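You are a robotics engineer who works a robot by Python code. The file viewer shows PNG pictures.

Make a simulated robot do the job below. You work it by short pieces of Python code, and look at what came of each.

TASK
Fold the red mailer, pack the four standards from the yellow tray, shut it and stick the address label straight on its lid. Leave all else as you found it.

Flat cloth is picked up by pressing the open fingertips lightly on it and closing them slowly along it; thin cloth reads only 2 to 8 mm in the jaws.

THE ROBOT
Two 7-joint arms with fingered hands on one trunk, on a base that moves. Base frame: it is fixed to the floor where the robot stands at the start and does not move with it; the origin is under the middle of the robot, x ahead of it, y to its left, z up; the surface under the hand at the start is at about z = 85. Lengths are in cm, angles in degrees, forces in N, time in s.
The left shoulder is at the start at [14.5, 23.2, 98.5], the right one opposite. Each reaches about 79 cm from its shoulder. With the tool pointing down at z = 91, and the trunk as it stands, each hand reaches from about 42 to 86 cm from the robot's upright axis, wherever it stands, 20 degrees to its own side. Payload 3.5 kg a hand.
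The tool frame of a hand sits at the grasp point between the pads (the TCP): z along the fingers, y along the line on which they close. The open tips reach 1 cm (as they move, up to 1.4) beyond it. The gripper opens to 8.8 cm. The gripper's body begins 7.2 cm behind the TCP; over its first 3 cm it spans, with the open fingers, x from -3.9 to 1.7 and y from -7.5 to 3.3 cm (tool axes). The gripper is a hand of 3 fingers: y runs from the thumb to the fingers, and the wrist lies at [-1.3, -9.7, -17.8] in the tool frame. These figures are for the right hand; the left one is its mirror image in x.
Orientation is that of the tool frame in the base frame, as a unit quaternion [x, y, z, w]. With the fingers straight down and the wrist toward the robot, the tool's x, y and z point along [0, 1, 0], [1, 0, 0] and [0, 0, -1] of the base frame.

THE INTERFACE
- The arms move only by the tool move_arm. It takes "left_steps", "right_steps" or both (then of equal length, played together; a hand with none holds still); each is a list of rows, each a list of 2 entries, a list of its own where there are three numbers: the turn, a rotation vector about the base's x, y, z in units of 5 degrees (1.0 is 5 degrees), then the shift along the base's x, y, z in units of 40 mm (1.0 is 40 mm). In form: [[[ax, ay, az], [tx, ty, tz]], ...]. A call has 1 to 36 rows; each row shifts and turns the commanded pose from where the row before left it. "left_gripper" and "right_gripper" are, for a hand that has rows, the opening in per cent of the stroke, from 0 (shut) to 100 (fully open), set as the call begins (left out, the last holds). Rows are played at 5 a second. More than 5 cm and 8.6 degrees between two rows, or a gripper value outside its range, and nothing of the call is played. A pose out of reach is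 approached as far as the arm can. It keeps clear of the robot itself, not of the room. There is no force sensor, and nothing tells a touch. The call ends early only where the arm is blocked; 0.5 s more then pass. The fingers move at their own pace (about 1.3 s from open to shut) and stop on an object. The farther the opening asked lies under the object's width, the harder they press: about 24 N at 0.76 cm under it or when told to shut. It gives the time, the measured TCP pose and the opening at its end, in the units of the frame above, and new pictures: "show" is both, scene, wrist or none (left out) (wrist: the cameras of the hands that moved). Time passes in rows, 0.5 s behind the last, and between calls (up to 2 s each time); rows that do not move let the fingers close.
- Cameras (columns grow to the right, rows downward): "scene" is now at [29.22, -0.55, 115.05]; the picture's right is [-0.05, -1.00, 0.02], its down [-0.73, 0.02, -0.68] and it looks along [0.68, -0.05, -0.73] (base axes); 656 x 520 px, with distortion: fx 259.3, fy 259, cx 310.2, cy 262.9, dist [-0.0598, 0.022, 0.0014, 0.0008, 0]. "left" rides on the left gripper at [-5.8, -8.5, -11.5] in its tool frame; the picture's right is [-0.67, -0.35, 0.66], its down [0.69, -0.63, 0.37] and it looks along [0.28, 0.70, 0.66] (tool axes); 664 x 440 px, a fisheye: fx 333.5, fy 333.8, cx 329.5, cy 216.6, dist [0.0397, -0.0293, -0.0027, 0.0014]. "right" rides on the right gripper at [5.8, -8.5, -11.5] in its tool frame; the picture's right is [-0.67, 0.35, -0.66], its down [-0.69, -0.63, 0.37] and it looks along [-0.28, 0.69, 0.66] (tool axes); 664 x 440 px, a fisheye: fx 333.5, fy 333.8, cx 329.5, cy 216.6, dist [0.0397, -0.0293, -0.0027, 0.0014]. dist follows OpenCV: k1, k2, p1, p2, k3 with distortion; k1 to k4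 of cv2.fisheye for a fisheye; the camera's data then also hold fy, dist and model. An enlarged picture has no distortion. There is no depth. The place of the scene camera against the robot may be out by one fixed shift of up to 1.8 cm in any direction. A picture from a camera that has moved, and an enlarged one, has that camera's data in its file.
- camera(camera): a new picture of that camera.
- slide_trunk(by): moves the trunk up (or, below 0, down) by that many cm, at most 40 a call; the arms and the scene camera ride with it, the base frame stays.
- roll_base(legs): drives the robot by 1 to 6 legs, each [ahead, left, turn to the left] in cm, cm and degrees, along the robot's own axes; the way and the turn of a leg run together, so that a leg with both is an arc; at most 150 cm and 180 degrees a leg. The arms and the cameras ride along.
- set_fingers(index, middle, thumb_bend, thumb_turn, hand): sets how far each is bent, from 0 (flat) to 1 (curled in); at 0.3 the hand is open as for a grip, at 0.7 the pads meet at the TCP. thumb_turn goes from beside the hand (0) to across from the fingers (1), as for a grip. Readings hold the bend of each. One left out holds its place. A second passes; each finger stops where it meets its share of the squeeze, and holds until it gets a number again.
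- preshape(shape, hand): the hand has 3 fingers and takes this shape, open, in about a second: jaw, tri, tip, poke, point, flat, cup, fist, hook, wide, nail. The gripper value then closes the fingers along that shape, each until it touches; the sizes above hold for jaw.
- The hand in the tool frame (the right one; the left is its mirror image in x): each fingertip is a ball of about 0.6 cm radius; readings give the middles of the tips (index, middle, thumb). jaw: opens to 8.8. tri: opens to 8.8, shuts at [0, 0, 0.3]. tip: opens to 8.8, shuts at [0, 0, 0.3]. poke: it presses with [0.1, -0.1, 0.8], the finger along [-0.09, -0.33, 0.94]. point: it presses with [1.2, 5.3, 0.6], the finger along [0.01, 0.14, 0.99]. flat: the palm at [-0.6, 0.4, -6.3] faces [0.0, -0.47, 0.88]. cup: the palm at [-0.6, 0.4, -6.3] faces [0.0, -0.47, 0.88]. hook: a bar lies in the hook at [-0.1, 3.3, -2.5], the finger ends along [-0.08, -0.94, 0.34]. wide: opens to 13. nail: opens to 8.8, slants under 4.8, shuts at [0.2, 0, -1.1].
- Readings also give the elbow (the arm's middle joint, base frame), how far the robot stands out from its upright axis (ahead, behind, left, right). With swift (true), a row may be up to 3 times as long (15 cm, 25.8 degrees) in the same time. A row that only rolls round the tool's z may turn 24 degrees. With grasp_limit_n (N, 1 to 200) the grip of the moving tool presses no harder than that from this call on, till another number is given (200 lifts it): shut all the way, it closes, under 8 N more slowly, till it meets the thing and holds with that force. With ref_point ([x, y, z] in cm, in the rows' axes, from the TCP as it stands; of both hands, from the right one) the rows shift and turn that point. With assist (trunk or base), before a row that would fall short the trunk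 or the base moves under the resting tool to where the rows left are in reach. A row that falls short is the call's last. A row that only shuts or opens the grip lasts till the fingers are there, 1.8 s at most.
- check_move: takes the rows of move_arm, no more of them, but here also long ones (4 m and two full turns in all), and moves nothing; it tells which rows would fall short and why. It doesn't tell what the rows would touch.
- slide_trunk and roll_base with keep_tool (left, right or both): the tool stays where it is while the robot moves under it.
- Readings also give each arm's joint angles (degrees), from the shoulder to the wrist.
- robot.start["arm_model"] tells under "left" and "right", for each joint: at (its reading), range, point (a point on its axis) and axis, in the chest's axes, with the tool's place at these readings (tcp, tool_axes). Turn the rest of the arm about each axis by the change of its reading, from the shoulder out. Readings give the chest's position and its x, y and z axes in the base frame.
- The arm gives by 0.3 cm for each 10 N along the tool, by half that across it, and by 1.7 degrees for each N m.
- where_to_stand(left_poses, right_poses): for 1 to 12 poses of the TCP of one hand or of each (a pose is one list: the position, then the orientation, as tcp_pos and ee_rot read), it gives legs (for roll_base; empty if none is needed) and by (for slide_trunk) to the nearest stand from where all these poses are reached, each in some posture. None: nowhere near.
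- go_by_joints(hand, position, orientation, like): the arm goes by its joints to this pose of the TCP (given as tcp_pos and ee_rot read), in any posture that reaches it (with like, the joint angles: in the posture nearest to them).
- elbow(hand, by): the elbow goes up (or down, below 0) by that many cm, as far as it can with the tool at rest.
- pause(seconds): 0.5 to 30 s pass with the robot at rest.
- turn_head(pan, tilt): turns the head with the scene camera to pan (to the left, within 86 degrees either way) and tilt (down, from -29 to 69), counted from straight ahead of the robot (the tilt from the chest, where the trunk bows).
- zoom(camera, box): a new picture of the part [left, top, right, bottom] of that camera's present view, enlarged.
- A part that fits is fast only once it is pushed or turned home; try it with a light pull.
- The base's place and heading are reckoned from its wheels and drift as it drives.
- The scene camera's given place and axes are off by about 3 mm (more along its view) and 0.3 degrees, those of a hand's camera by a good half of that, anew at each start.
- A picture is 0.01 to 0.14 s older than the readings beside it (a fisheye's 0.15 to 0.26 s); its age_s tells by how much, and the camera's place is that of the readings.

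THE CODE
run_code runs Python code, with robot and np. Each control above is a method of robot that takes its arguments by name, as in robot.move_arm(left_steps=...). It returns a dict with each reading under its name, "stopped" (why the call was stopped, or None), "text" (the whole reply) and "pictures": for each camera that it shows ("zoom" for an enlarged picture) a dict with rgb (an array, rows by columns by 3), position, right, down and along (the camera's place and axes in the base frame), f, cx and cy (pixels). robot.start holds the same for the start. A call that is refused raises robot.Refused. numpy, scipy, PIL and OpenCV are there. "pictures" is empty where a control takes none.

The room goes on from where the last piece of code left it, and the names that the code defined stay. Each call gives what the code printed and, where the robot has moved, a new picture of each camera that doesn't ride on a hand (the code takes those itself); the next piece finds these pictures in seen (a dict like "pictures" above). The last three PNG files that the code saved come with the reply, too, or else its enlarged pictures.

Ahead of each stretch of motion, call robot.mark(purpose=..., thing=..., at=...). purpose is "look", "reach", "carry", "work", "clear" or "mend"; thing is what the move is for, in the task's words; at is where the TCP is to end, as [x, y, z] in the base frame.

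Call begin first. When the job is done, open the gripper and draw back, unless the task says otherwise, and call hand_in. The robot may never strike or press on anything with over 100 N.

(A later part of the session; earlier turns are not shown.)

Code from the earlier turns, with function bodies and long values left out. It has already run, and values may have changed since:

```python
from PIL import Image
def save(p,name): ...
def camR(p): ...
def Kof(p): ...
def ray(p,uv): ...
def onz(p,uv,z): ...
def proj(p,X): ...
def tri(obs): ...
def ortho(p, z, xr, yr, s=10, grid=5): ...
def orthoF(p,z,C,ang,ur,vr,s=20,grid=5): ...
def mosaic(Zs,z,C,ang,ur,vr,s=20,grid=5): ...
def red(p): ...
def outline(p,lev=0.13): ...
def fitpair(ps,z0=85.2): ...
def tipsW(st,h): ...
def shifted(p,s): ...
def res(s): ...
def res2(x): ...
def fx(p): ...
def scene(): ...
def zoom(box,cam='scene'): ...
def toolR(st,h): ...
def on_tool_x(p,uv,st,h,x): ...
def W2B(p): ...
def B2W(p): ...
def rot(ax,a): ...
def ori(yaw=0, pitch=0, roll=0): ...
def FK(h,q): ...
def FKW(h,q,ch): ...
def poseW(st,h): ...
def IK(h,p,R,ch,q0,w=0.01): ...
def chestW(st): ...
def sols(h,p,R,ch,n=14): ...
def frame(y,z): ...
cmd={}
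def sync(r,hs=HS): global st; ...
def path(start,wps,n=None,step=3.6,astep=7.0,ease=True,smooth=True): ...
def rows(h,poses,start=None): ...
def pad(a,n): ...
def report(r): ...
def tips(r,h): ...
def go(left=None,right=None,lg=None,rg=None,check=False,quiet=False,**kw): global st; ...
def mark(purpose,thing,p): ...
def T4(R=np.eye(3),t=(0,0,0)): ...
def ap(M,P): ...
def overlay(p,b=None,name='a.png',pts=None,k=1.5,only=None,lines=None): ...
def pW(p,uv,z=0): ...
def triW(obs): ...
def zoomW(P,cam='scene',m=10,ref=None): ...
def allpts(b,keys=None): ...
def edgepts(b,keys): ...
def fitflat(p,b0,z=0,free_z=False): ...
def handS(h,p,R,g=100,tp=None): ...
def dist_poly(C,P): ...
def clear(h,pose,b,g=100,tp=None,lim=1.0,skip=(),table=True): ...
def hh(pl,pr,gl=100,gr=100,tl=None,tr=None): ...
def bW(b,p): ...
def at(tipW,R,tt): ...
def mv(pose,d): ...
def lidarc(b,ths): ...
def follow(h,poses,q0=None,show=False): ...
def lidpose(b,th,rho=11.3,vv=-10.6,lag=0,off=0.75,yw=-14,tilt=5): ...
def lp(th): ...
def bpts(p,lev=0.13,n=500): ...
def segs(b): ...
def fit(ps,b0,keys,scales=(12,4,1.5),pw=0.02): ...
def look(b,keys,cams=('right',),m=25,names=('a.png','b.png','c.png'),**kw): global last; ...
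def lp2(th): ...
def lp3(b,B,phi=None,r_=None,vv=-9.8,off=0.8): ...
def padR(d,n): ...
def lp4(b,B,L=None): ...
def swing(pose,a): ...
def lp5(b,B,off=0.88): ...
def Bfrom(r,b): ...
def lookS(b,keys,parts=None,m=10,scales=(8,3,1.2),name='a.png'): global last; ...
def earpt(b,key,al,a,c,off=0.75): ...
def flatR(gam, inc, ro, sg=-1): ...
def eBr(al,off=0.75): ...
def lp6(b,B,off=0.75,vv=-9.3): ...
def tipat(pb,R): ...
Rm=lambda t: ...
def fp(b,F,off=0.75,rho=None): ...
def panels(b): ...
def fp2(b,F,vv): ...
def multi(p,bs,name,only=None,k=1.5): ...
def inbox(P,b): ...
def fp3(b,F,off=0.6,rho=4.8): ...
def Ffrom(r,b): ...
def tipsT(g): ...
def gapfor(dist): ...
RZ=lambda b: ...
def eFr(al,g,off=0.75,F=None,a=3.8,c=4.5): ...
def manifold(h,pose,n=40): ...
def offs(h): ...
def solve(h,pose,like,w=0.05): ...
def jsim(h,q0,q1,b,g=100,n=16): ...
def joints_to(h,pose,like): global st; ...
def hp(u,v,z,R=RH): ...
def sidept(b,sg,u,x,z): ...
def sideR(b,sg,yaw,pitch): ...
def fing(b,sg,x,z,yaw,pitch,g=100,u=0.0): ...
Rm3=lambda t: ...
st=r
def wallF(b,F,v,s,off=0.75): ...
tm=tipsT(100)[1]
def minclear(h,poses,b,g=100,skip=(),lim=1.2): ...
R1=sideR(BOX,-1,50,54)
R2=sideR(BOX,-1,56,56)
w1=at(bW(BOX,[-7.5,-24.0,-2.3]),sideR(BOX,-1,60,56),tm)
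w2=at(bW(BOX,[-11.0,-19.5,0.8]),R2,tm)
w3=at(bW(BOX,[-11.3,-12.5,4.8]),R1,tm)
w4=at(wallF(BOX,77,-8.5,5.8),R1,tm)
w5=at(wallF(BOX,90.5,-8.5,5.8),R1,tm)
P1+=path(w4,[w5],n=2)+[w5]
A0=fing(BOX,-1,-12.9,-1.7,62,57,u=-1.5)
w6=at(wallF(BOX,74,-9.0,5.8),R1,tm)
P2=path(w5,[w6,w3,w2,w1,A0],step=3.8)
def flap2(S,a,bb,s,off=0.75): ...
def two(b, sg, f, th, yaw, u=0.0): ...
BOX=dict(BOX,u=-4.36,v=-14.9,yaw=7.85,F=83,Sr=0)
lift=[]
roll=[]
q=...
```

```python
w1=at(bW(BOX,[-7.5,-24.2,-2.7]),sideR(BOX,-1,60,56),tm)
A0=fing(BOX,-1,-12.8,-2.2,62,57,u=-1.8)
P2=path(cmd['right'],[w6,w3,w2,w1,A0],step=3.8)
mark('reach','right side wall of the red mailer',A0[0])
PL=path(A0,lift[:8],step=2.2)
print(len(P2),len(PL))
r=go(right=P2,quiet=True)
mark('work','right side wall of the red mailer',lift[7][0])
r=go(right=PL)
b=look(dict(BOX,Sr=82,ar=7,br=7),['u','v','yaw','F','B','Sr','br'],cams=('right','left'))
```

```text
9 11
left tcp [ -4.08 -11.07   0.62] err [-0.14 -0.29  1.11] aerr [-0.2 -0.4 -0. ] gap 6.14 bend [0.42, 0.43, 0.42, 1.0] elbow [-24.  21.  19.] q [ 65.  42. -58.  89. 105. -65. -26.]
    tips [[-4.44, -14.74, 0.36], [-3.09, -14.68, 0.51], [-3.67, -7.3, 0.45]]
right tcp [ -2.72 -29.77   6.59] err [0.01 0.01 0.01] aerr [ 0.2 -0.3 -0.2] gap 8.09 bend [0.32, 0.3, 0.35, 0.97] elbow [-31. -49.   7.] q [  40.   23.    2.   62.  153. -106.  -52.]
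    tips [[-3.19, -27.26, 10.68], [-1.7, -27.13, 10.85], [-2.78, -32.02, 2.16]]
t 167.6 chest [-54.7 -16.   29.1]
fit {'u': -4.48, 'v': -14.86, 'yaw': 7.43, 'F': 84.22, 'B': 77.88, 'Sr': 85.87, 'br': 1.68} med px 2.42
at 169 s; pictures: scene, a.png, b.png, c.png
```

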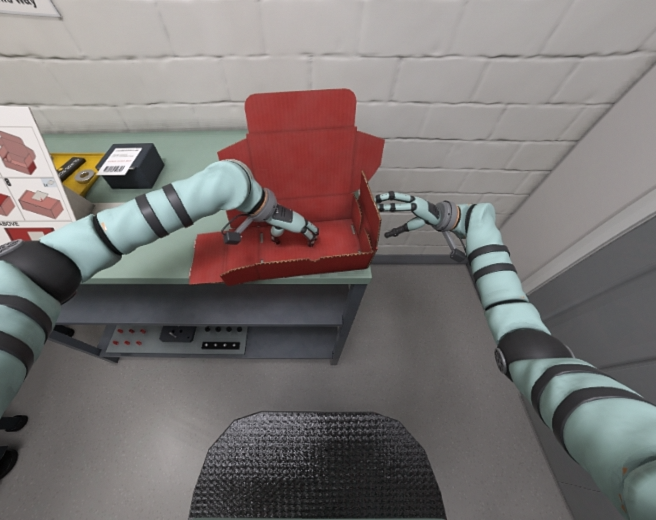

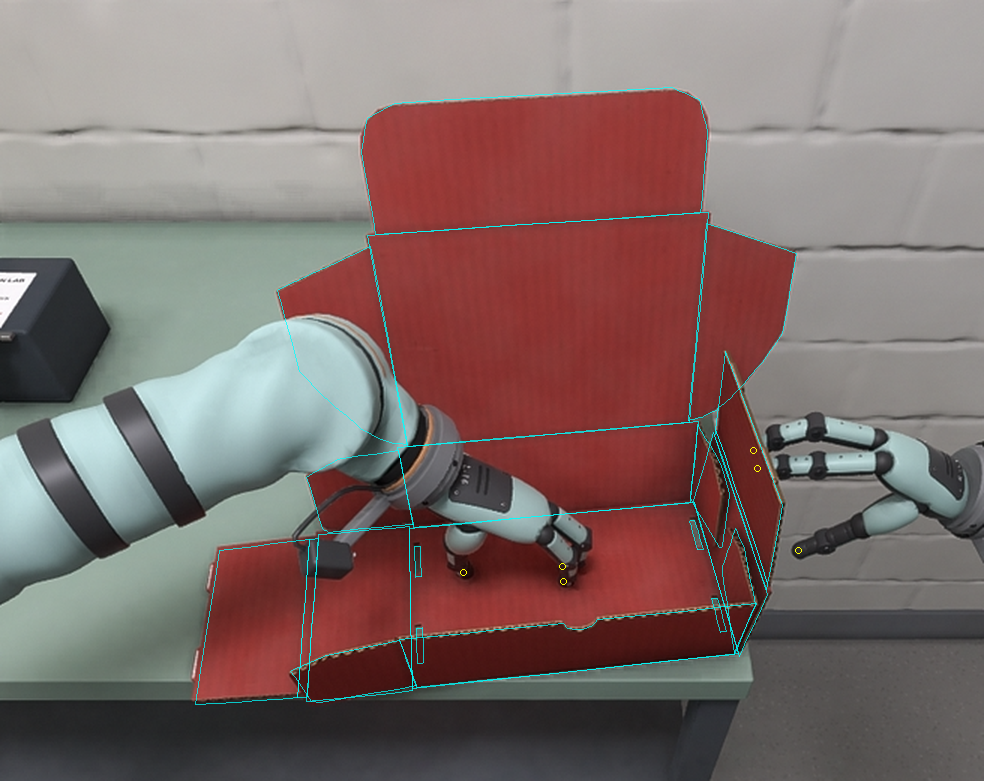

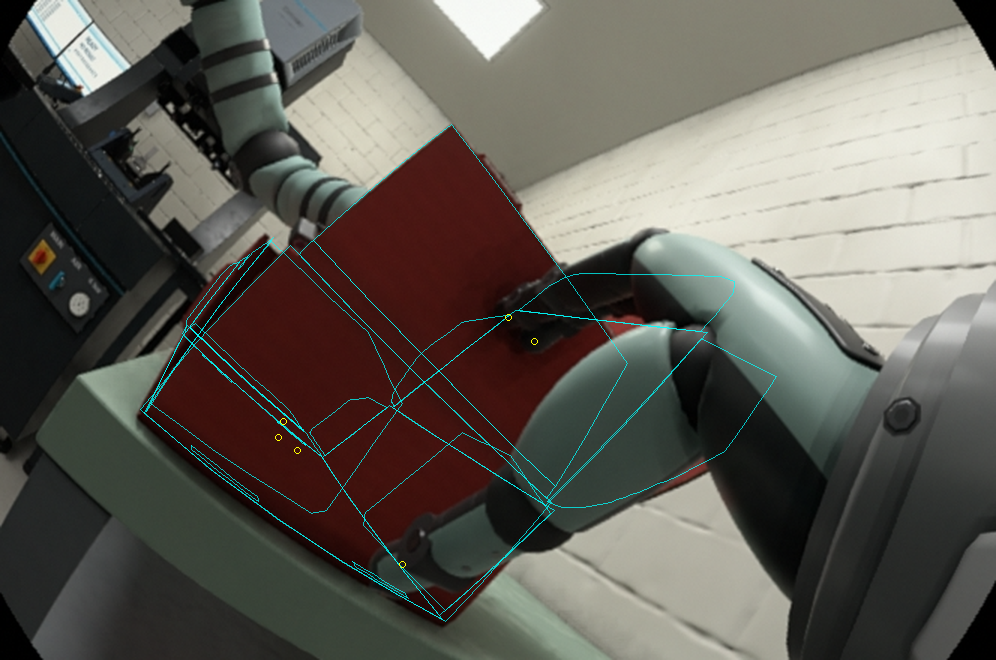

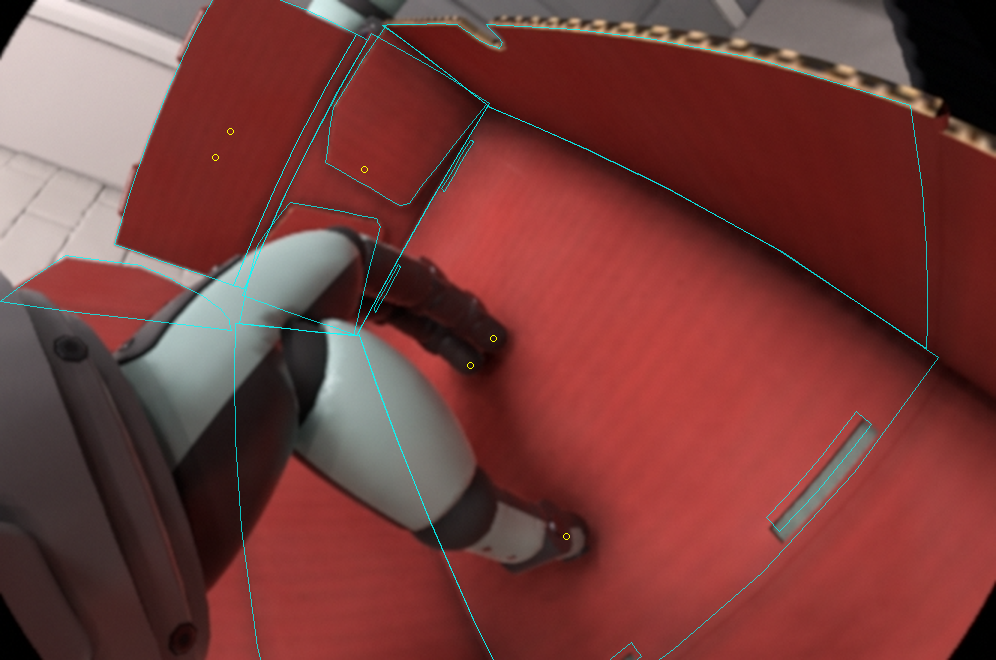

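```python
BOX=dict(BOX,u=-4.4,v=-14.88,yaw=7.7,F=84,B=79.5)
def fixgap(b,sg,f,L,yaw,tx=-0.85,u=0.0):
    dx=(f[0]-tx)/np.sin(np.radians(yaw)); th=(tx,f[1]-np.sqrt(L*L-dx*dx)); return two(b,sg,f,th,yaw,u)
W=[]
for ps,s in ((45,3.9),(60,4.1),(75,4.3),(90,4.4),(105,4.4)):
    f=flap2(89.5,ps/2,ps/2,s); P,g,pitch=fixgap(BOX,-1,f,7.25,82,u=-0.1); W.append(P)
    bb=dict(BOX,Sr=89.5,ar=ps/2,br=ps/2,eFr=90,eBr=90)
    print(ps,f.round(2),round(g),round(pitch),clear('right',P,bb,68,lim=0.4))
mark('work','right inner wall of the red mailer',W[-1][0])
PR=path(cmd['right'],W,step=1.2,astep=5)
print(len(PR))
r=go(right=PR,rg=68)
b=look(dict(BOX,Sr=89,ar=52,br=52,F=88,B=88,eFr=90,eBr=90),['u','v','yaw','F','B','Sr','ar','br'],cams=('right','left'))
```

```text
45 [ 2.38 11.03] 68 63 {'thtip/Sr': 0.22, 'idxtip/br': 0.02, 'midtip/br': 0.13}
60 [ 3.41 10.41] 68 54 {'thtip/Sr': 0.22, 'idxtip/br': 0.03, 'midtip/br': 0.1}
75 [4.27 9.51] 68 44 {'thtip/Sr': 0.22, 'idxtip/br': 0.05, 'midtip/br': 0.08}
90 [4.79 8.37] 68 38 {'thtip/Sr': 0.22, 'idxtip/br': 0.07, 'midtip/br': 0.05}
105 [4.9  7.14] 68 37 {'thtip/Sr': 0.22, 'idxtip/br': 0.08, 'mid/br': 0.39, 'midtip/br': 0.03}
11
left tcp [ -4.08 -11.06   0.62] err [-0.14 -0.28  1.11] aerr [-0.2 -0.4 -0. ] gap 6.14 bend [0.42, 0.43, 0.42, 1.0] elbow [-24.  21.  19.] q [ 65.  42. -58.  89. 106. -65. -26.]
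    tips [[-4.45, -14.73, 0.36], [-3.09, -14.67, 0.51], [-3.63, -7.26, 0.38]]
right tcp [ -3.39 -24.52   5.07] err [-0.06 -0.08  0.13] aerr [ 0.4 -0.2 -0.1] gap 5.9 bend [0.43, 0.42, 0.44, 0.99] elbow [-30. -49.   8.] q [ 42.  24.  -8.  77. 128. -97. -40.]
    tips [[-3.96, -21.47, 6.98], [-2.34, -21.46, 7.07], [-3.41, -27.24, 2.71]]
t 172.1 chest [-54.77 -16.    29.14]
fit {'u': -4.38, 'v': -14.99, 'yaw': 7.53, 'F': 83.17, 'B': 78.54, 'Sr': 102.36, 'ar': -34.08, 'br': 118.24} med px 2.47
at 172 s; pictures: scene, a.png, b.png, c.png
```

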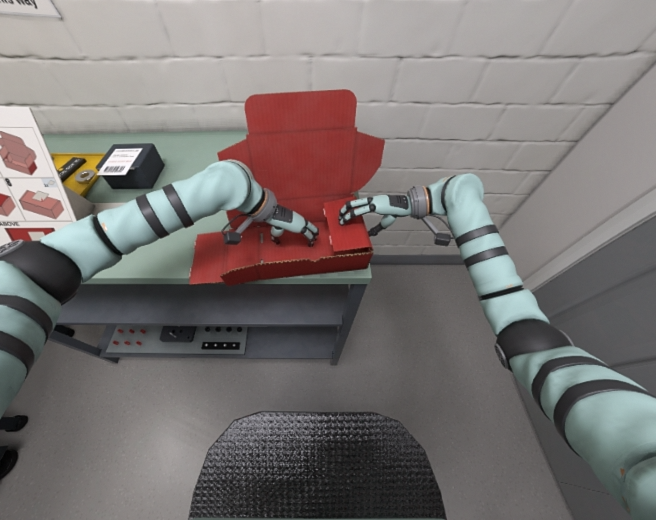

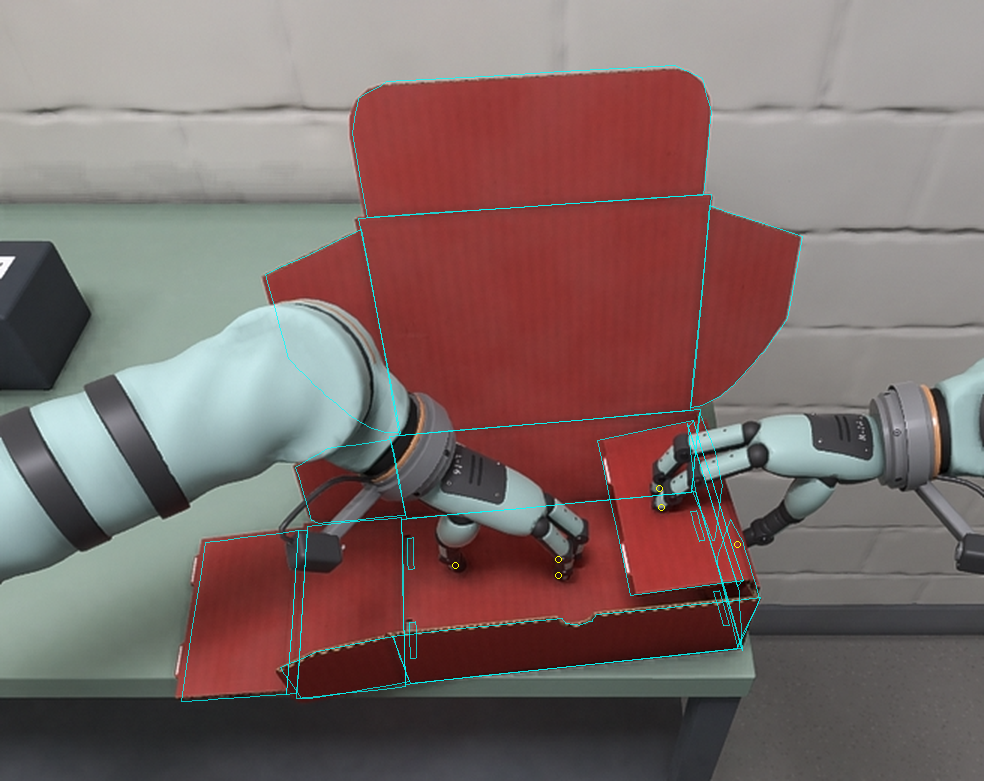

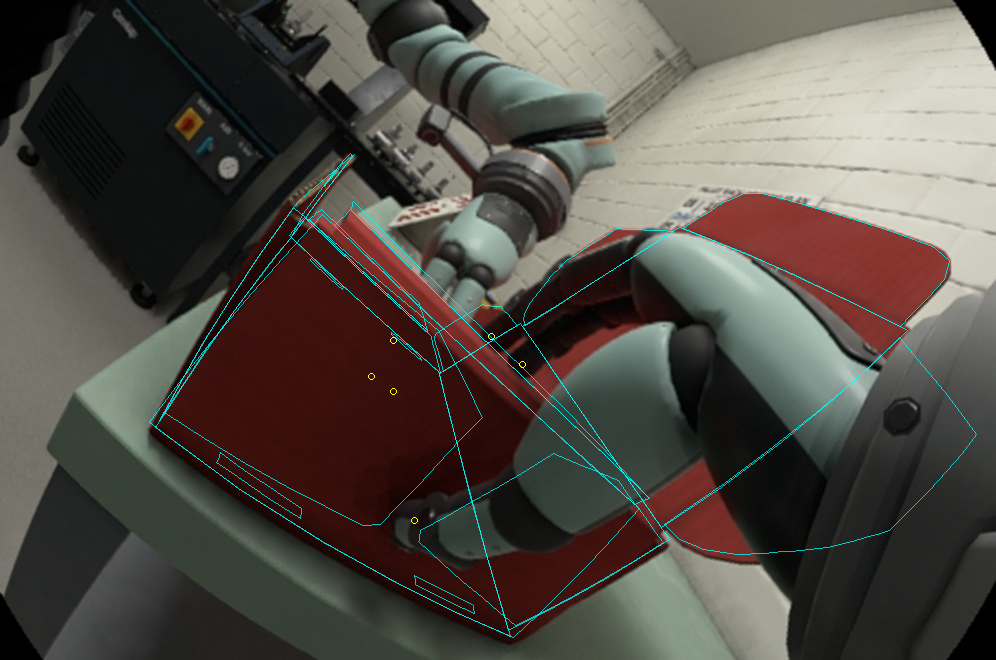

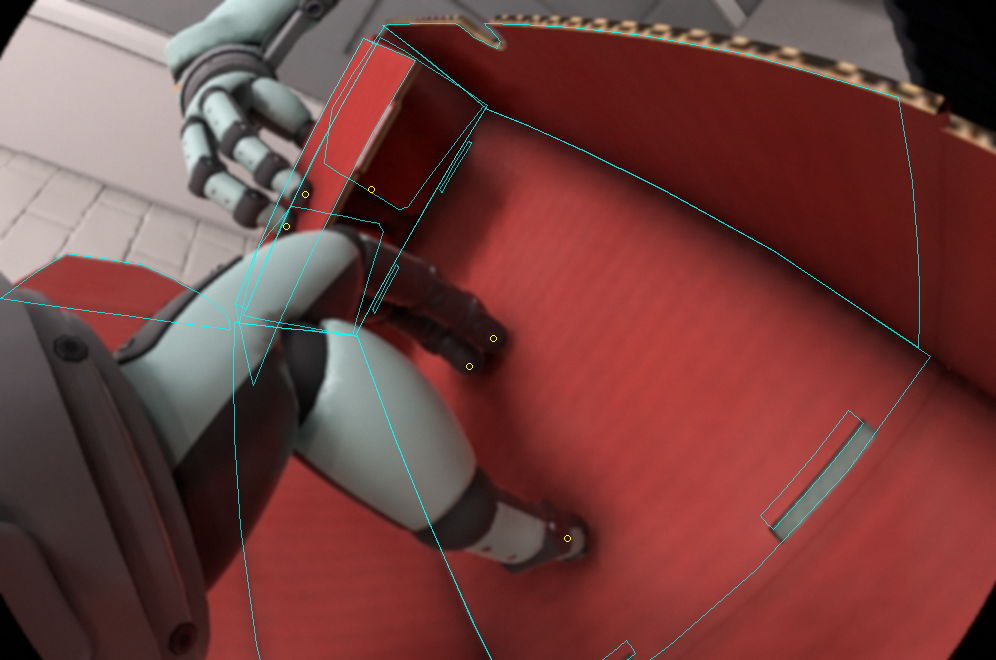

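```python
Z=zoomW(np.array([bW(BOX,[-9,-13,0]),bW(BOX,[-9,-13,8]),bW(BOX,[9,-13,8]),bW(BOX,[9,-3,8]),bW(BOX,[-9,-3,0])]),m=5); save(Z,'a.png')
Zr=zoom([130,90,400,300],'right'); save(Zr,'b.png')
Zl=zoom([150,0,400,190],'left'); save(Zl,'c.png')
```

```text
at 172 s; pictures: a.png, b.png, c.png
```

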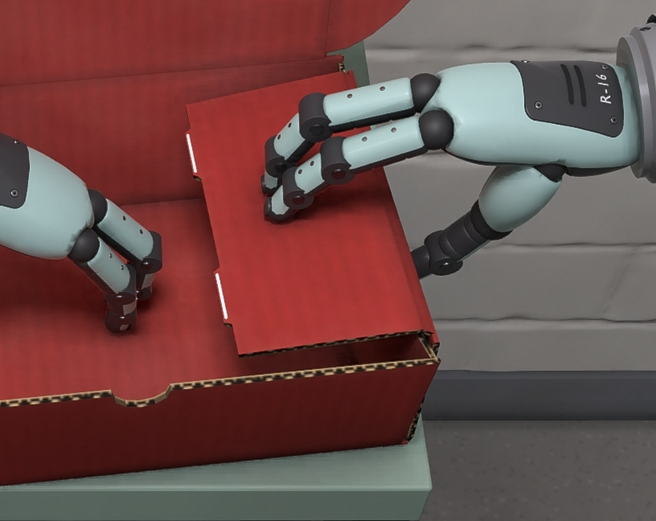

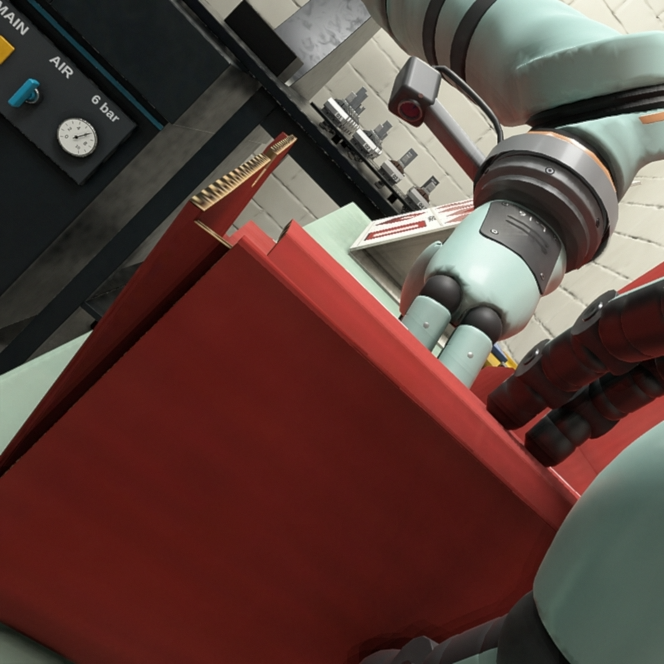

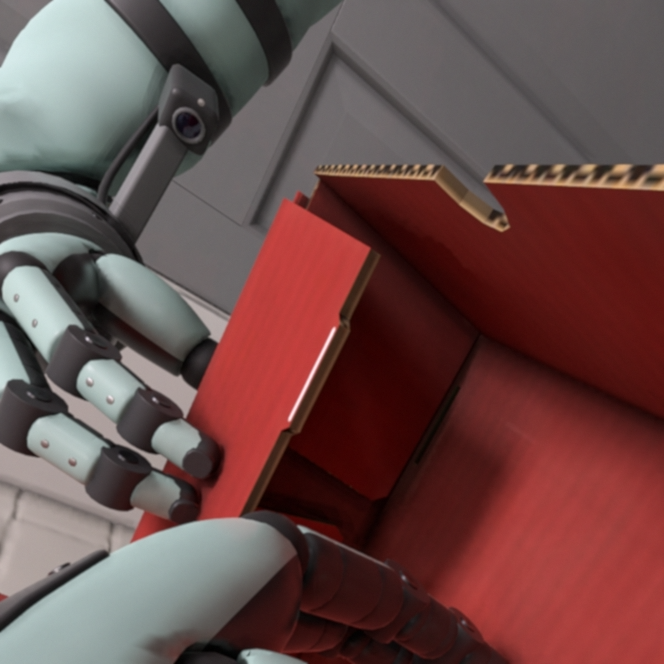

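```python
bb=dict(BOX,F=83.5,B=79,Sr=89.5,ar=45,br=55,eFr=90,eBr=90)
Zl=zoom([200,90,330,220],'left')
L=[]
for e in (90,100,110):
    P=panels(dict(bb,eBr=e))['eBr']; L.append(np.vstack([P,P[:1]]))
overlay(Zl,bb,'a.png',only=['eFr','base','br','slotr0','slotr1'],lines=L)
a=np.asarray(Zl['rgb']).astype(float); Image.fromarray(np.clip((a/255)**0.55*255,0,255).astype(np.uint8)).resize((996,996)).save('b.png')
```

```text
at 172 s; pictures: a.png, b.png
```

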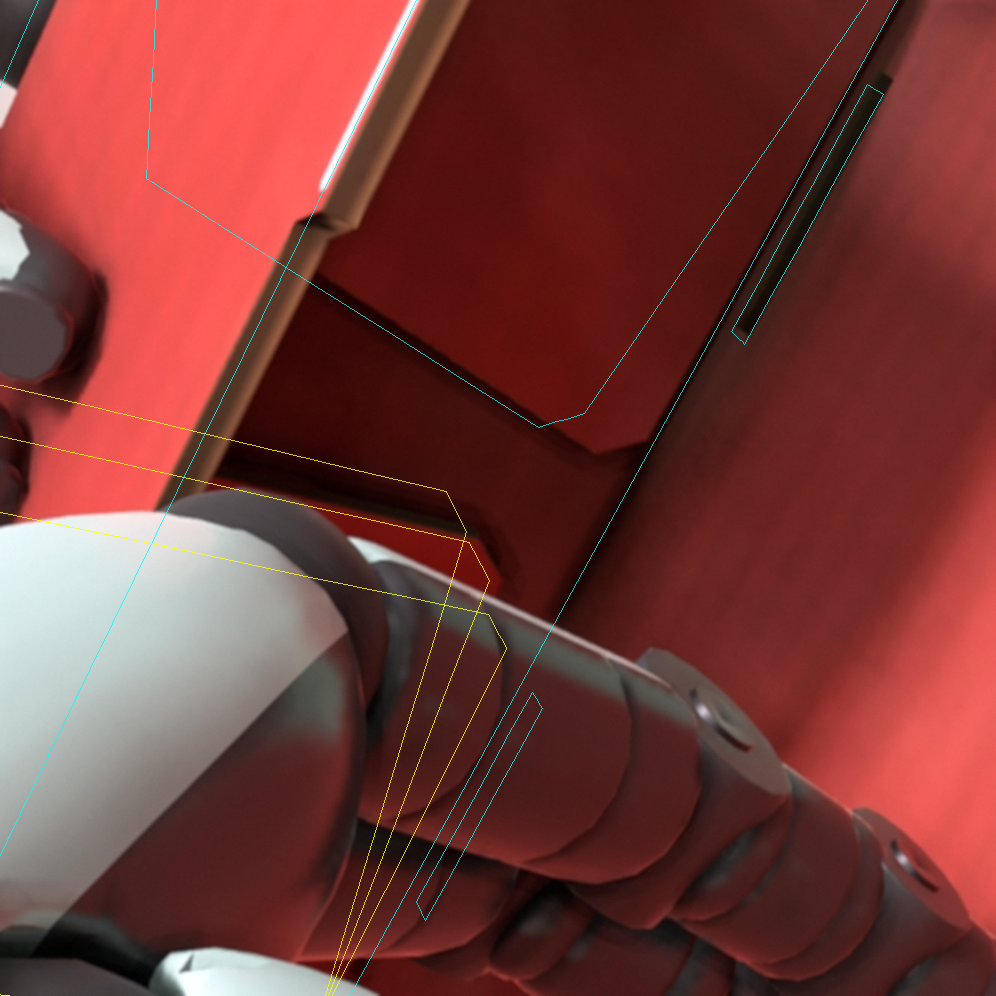

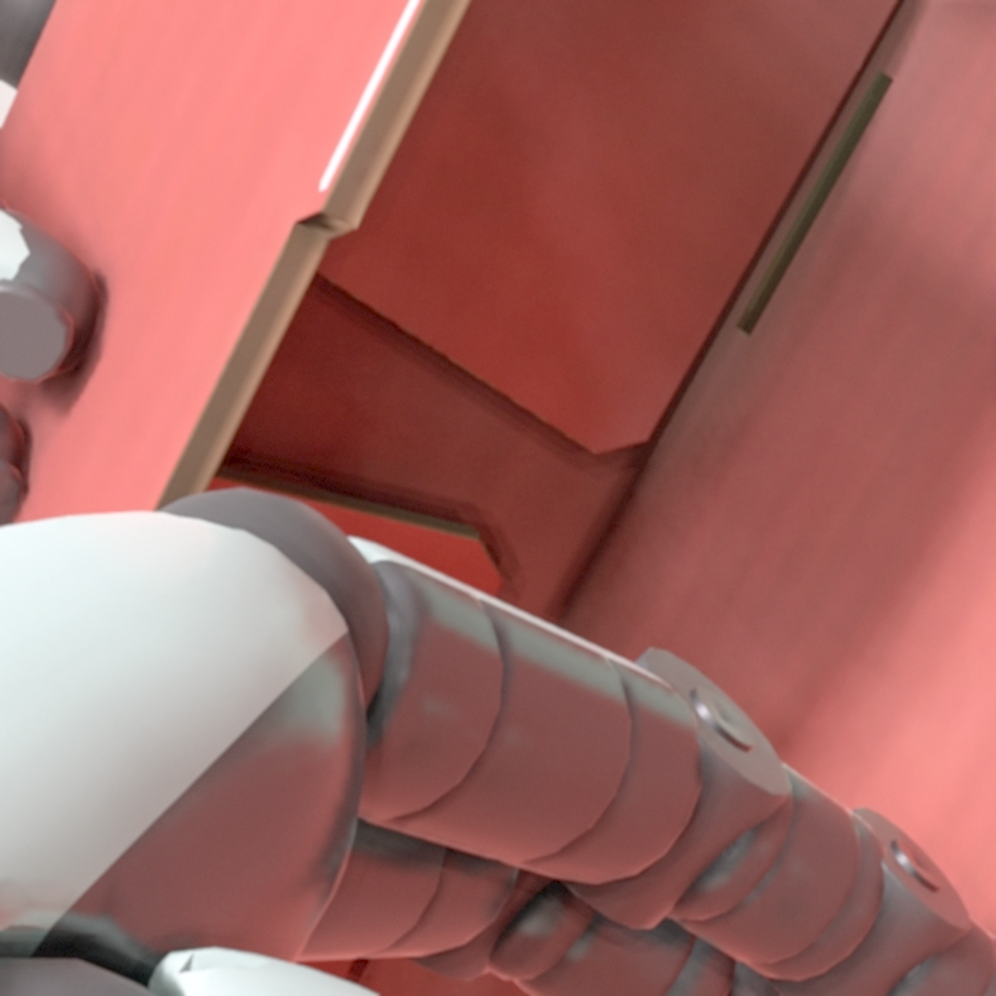

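```python
def thpose(b,sg,L,pitch,tx,tz,yaw=82,u=0.0):
    a=np.radians(pitch); f=(tx+L*np.cos(a)*np.sin(np.radians(yaw)),tz+L*np.sin(a)); return two(b,sg,f,(tx,tz),yaw,u)[0]
PA=[thpose(BOX,-1,5.9,32,-0.95,2.9,u=-0.1),thpose(BOX,-1,5.1,25,-0.9,3.05,u=-0.1),thpose(BOX,-1,5.1,19,-0.87,3.1,u=-0.1),thpose(BOX,-1,5.1,15,-0.87,3.1,u=-0.1)]
mark('work','right inner wall of the red mailer',PA[-1][0])
r=go(right=PA,rg=46)
t=inbox(tips(r,'right'),BOX); print(np.c_[t[:,0],t[:,1]+11.48,t[:,2]].round(2))
b=look(dict(BOX,Sr=89,ar=65,br=75,F=86,B=84,eFr=90,eBr=90),['u','v','yaw','F','B','br'],cams=('right','left'))
```

```text
left tcp [ -4.08 -11.04   0.62] err [-0.14 -0.26  1.11] aerr [-0.2 -0.4 -0. ] gap 6.17 bend [0.42, 0.43, 0.42, 1.0] elbow [-24.  21.  19.] q [ 65.  42. -58.  89. 105. -65. -26.]
    tips [[-4.39, -14.73, 0.43], [-3.09, -14.64, 0.51], [-3.62, -7.23, 0.38]]
right tcp [ -3.22 -24.71   3.9 ] err [0.05 0.08 0.12] aerr [ 0.3 -0.  -0.1] gap 4.95 bend [0.44, 0.43, 0.53, 1.0] elbow [-28. -50.  11.] q [ 48.  29. -19.  82. 115. -98. -27.]
    tips [[-3.64, -21.23, 4.51], [-2.36, -21.17, 4.71], [-3.28, -26.96, 3.04]]
t 173.5 chest [-54.8  -15.92  29.2 ]
[[-0.1   5.09  4.78]
 [ 1.18  4.97  4.98]
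 [-0.51 -0.64  3.31]]
fit {'u': -4.72, 'v': -14.93, 'yaw': 7.35, 'F': 85.77, 'B': 78.69, 'br': 77.24} med px 3.88
at 174 s; pictures: scene, a.png, b.png, c.png
```

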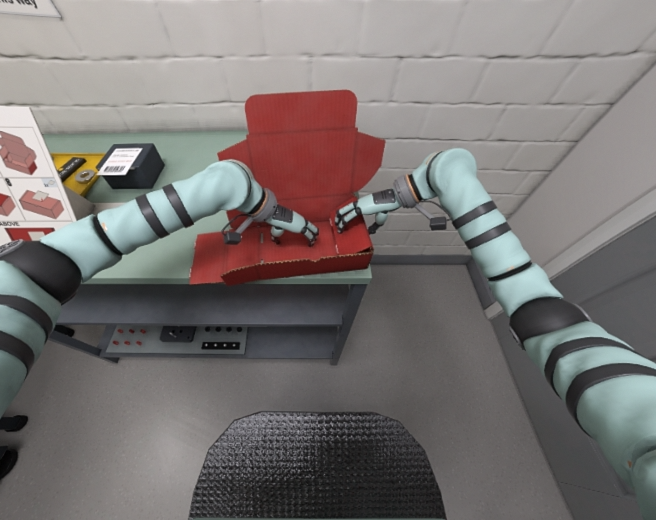

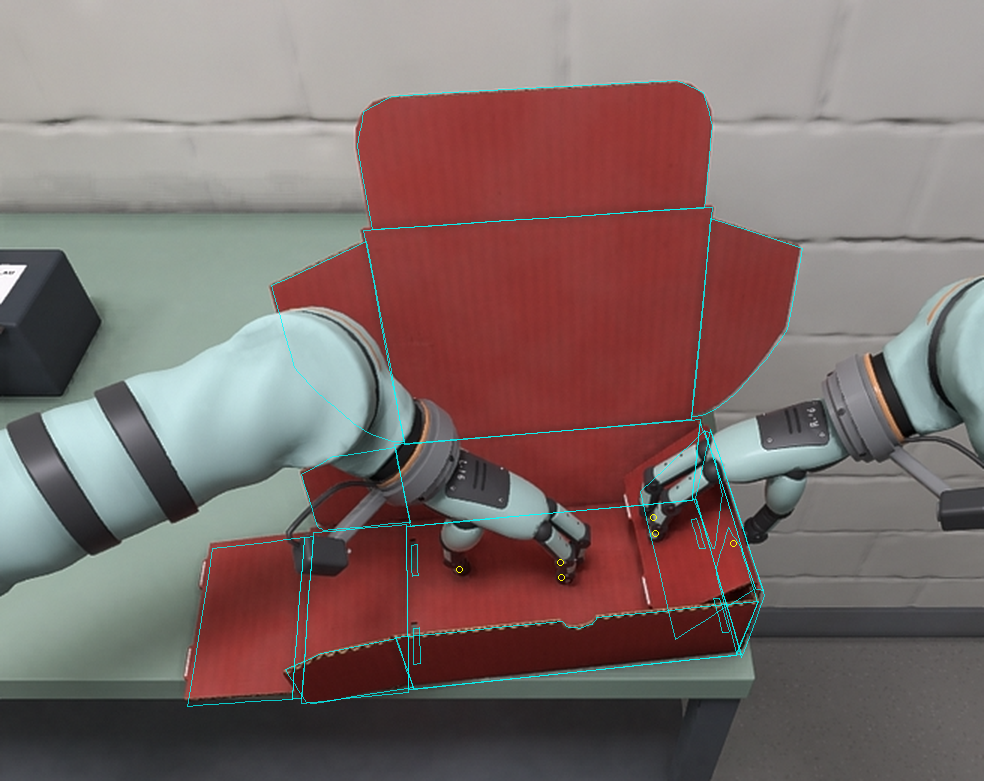

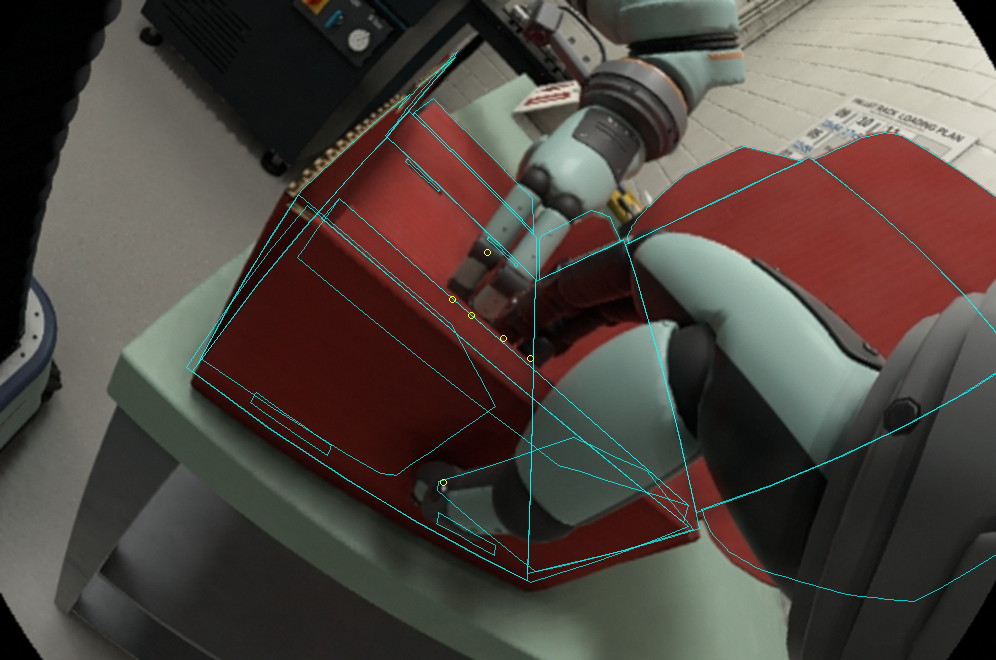

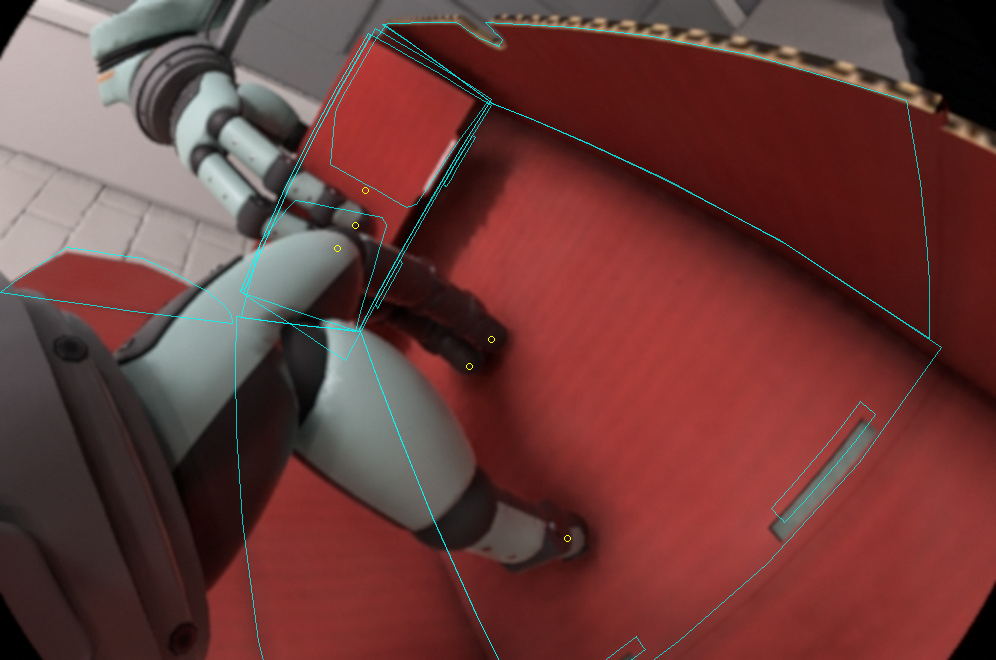

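```python
Z=zoomW(np.array([bW(BOX,[-9,-13,0]),bW(BOX,[-9,-13,8]),bW(BOX,[9,-13,8]),bW(BOX,[9,-3,8]),bW(BOX,[-9,-3,0])]),m=5)
bb=dict(BOX,Sr=90,ar=60,br=65,F=84,B=80,eFr=90,eBr=95)
overlay(Z,bb,'a.png',only=['F','B','br','ar','Sr','L'])
Zr=zoom([120,70,330,280],'right'); overlay(Zr,bb,'b.png',only=['F','br','ar','Sr'])
Zl=zoom([190,0,370,180],'left'); overlay(Zl,bb,'c.png',only=['F','br','ar'])
print(r['text'])
```

```text
t: 173.5
left_tcp_pos: [41.57, -13.05, 86.22]
left_ee_rot: [0.978, -0.197, 0.068, 0.026]
left_finger_gap: 6.17
left_shape: jaw
left_bend: [0.42, 0.43, 0.42, 1.0]
left_fingertips: [[-0.35, 3.68, 0.23], [0.95, 3.6, 0.34], [0.43, -3.81, 0.21]]
left_joint angles: [65.2, 41.8, -57.8, 88.7, 105.4, -65.1, -25.6]
left_elbow: [35.42, 24.16, 104.6]
right_tcp_pos: [37.05, -25.98, 89.5]
right_ee_rot: [0.2, 0.971, 0.13, 0.027]
right_finger_gap: 4.95
right_shape: jaw
right_bend: [0.44, 0.43, 0.53, 1.0]
right_fingertips: [[0.45, 3.51, 0.33], [-0.83, 3.63, 0.15], [0.05, -2.4, 0.24]]
right_joint angles: [48.5, 29.1, -18.7, 81.6, 115.4, -98.3, -26.6]
right_elbow: [4.8, -39.8, 96.3]
right joints allow a turn about the tool's z of: [150.0, -200.0]
trunk travel left (down, up): [-22.6, 22.9]
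robot x, y, heading: [-8.4, 2.72, -22.7]
stands out: [59.5, 26.5, 43.8, 41.6]
chest position: [-7.06, 2.17, 114.8]
chest axes: [[0.9145, -0.3799, -0.1394], [0.3836, 0.9235, 0.0003], [0.1286, -0.0537, 0.9902]]
head pan, tilt: [0.1, 48.0]
at 174 s; pictures: a.png, b.png, c.png
```

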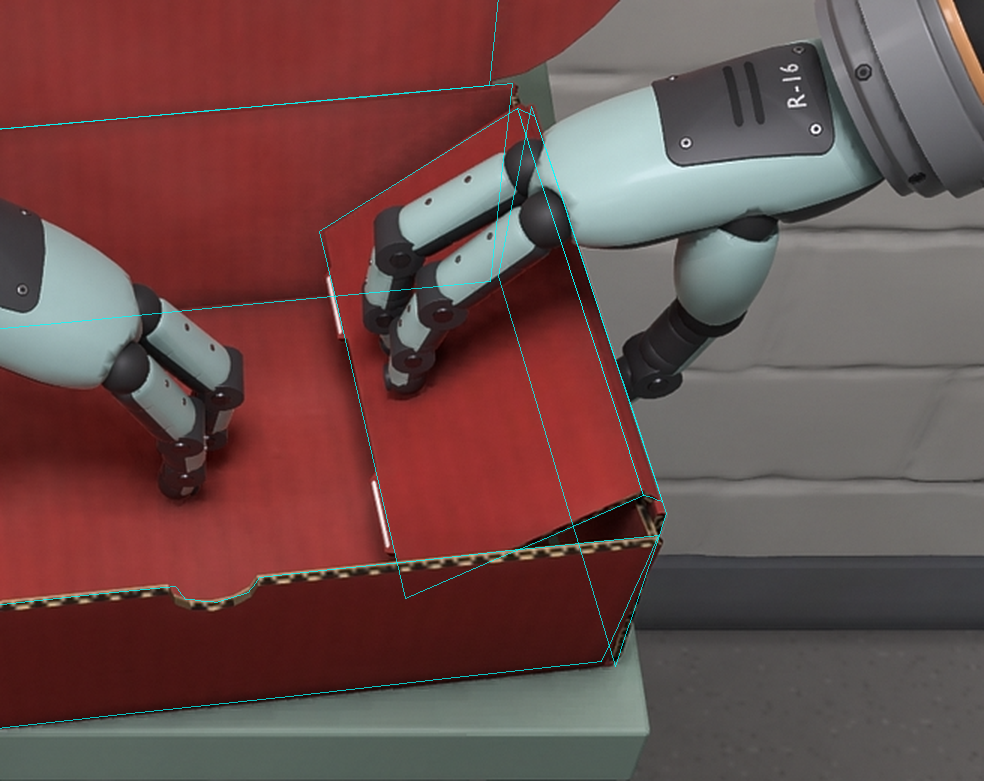

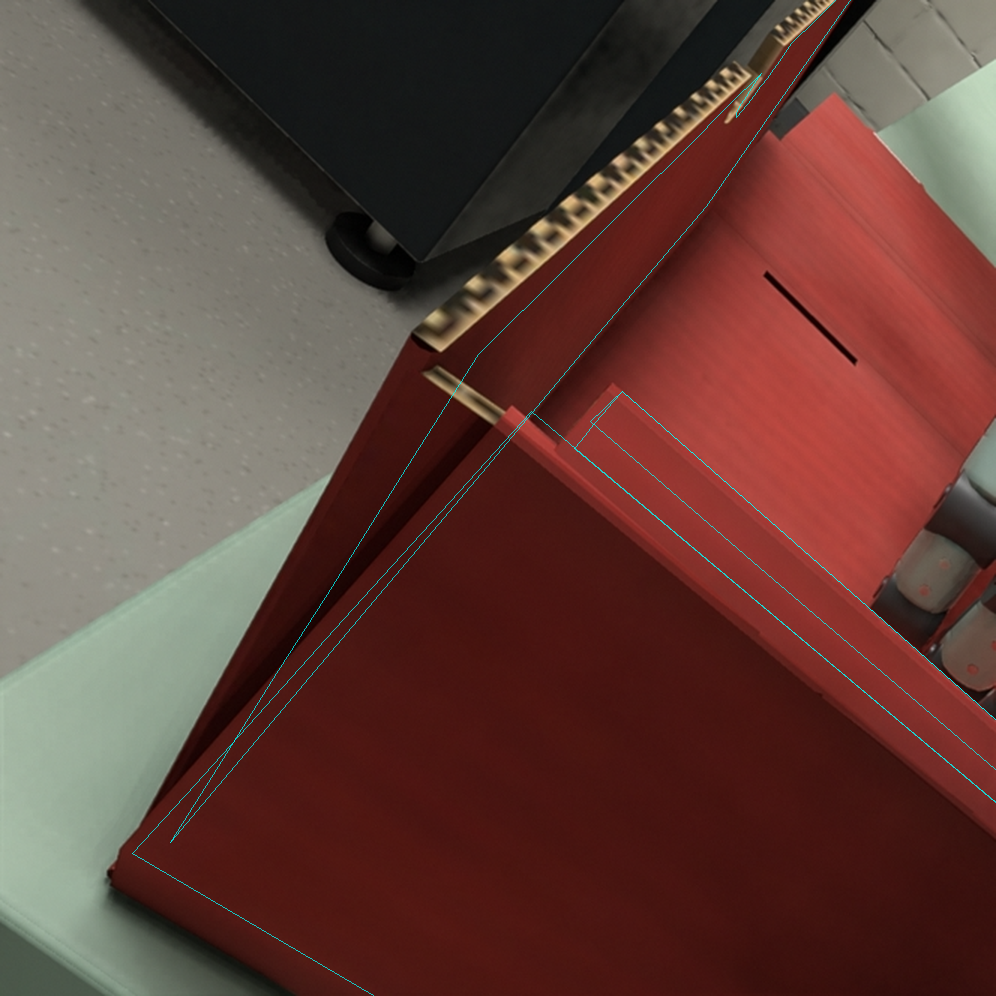

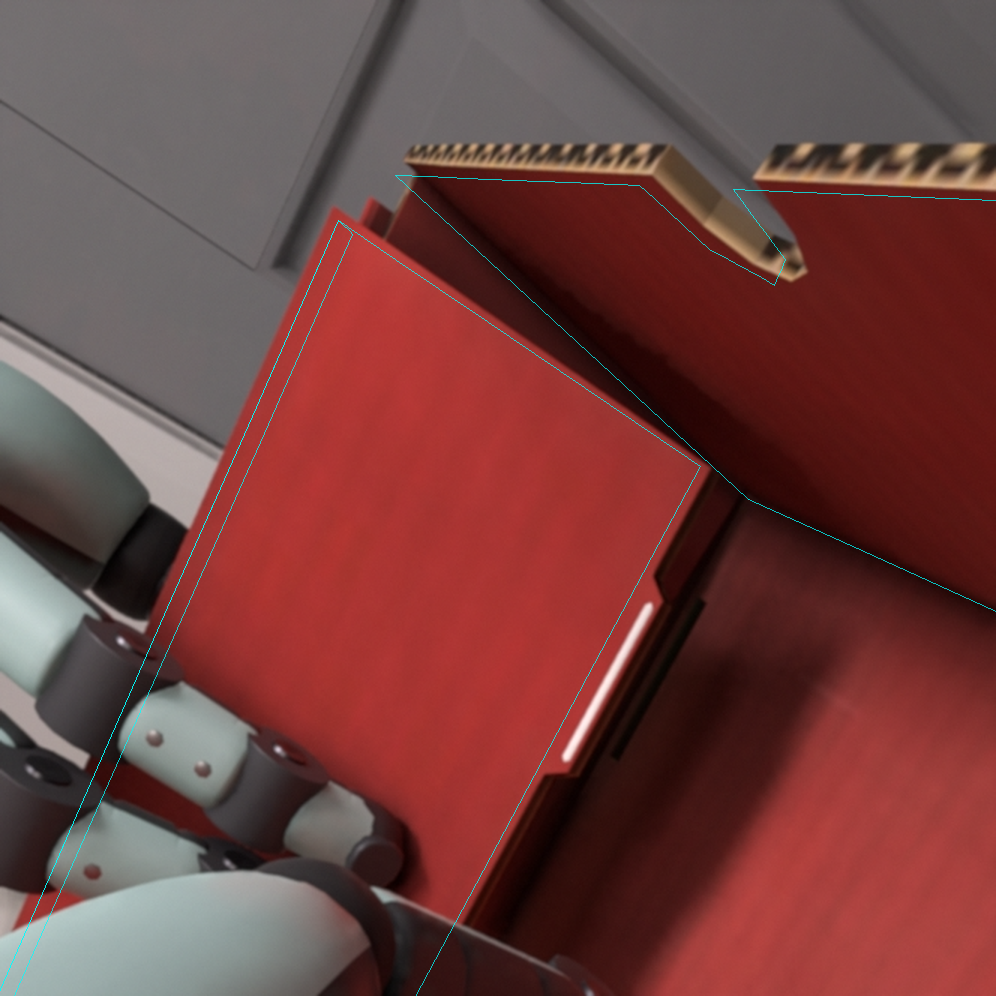

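```python
def pin(b,sg,x,z,pitch=0,yaw=85,u=0.0): return (sidept(b,sg,u,x,z),sideR(b,sg,yaw,pitch))
p0=inbox(cmd['right'][0],BOX); print(p0[1]+11.48,p0[2])
PB=[pin(BOX,-1,1.45,3.95,13,82.5,-0.1),pin(BOX,-1,1.0,3.6,8,83.5,-0.1),pin(BOX,-1,0.6,3.3,3,85,-0.1),pin(BOX,-1,0.4,3.1,0,86,-0.1),pin(BOX,-1,0.4,3.0,0,86,-0.1),pin(BOX,-1,0.4,2.95,0,86,-0.1)]
for q,e in follow('right',PB): print(q.round(),round(e,2))
mark('work','right inner wall of the red mailer',PB[-1][0])
r=go(right=PB,rg=0)
t=inbox(tips(r,'right'),BOX); print(np.c_[t[:,0],t[:,1]+11.48,t[:,2]].round(2)); print(r['text'][:200])
b=look(dict(BOX,Sr=90,ar=88,br=88,F=84,B=82,eFr=90,eBr=90),['u','v','yaw','F','B'],cams=('right','left'))
```

```text
1.5061672708063902 4.049766312898148
[ 50.  29. -20.  81. 115. -99. -26.] 0.0
[  52.   30.  -23.   81.  114. -102.  -23.] 0.0
[  54.   31.  -25.   80.  113. -104.  -22.] 0.0
[  55.   31.  -27.   80.  113. -106.  -21.] 0.0
[  55.   31.  -27.   79.  113. -106.  -21.] 0.0
[  55.   31.  -27.   79.  113. -106.  -21.] 0.0
left tcp [ -4.02 -10.98   0.52] err [-0.08 -0.2   1.01] aerr [ 0.1 -0.4  0.1] gap 6.14 bend [0.41, 0.43, 0.43, 1.0] elbow [-24.  21.  19.] q [ 65.  42. -58.  88. 105. -65. -26.]
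    tips [[-4.23, -14.78, 0.26], [-3.02, -14.58, 0.39], [-3.53, -7.29, 0.41]]
right tcp [ -3.   -25.43   3.63] err [0.01 0.44 0.95] aerr [ 1.7 -0.4 -0.2] gap 4.95 bend [0.41, 0.4, 0.55, 1.0] elbow [-25. -50.  14.] q [  55.   31.  -26.   80.  113. -105.  -21.]
    tips [[-3.6, -21.64, 3.44], [-2.27, -21.39, 3.58], [-2.78, -27.61, 3.37]]
t 175.0 chest [-54.96 -15.79  29.39]
[[-0.11  4.67  3.71]
 [ 1.24  4.74  3.85]
 [-0.1  -1.35  3.64]]
t: 175.0
left_tcp_pos: [41.65, -13.02, 86.12]
left_ee_rot: [0.978, -0.196, 0.069, 0.024]
left_finger_gap: 6.14
left_shape: jaw
left_bend: [0.41, 0.43, 0.43, 1.0]
left_fingertips: [[-0.27, 3.79, 0.3], 
fit {'u': -4.34, 'v': -14.88, 'yaw': 7.47, 'F': 83.15, 'B': 80.05} med px 3.86
at 176 s; pictures: scene, a.png, b.png, c.png
```

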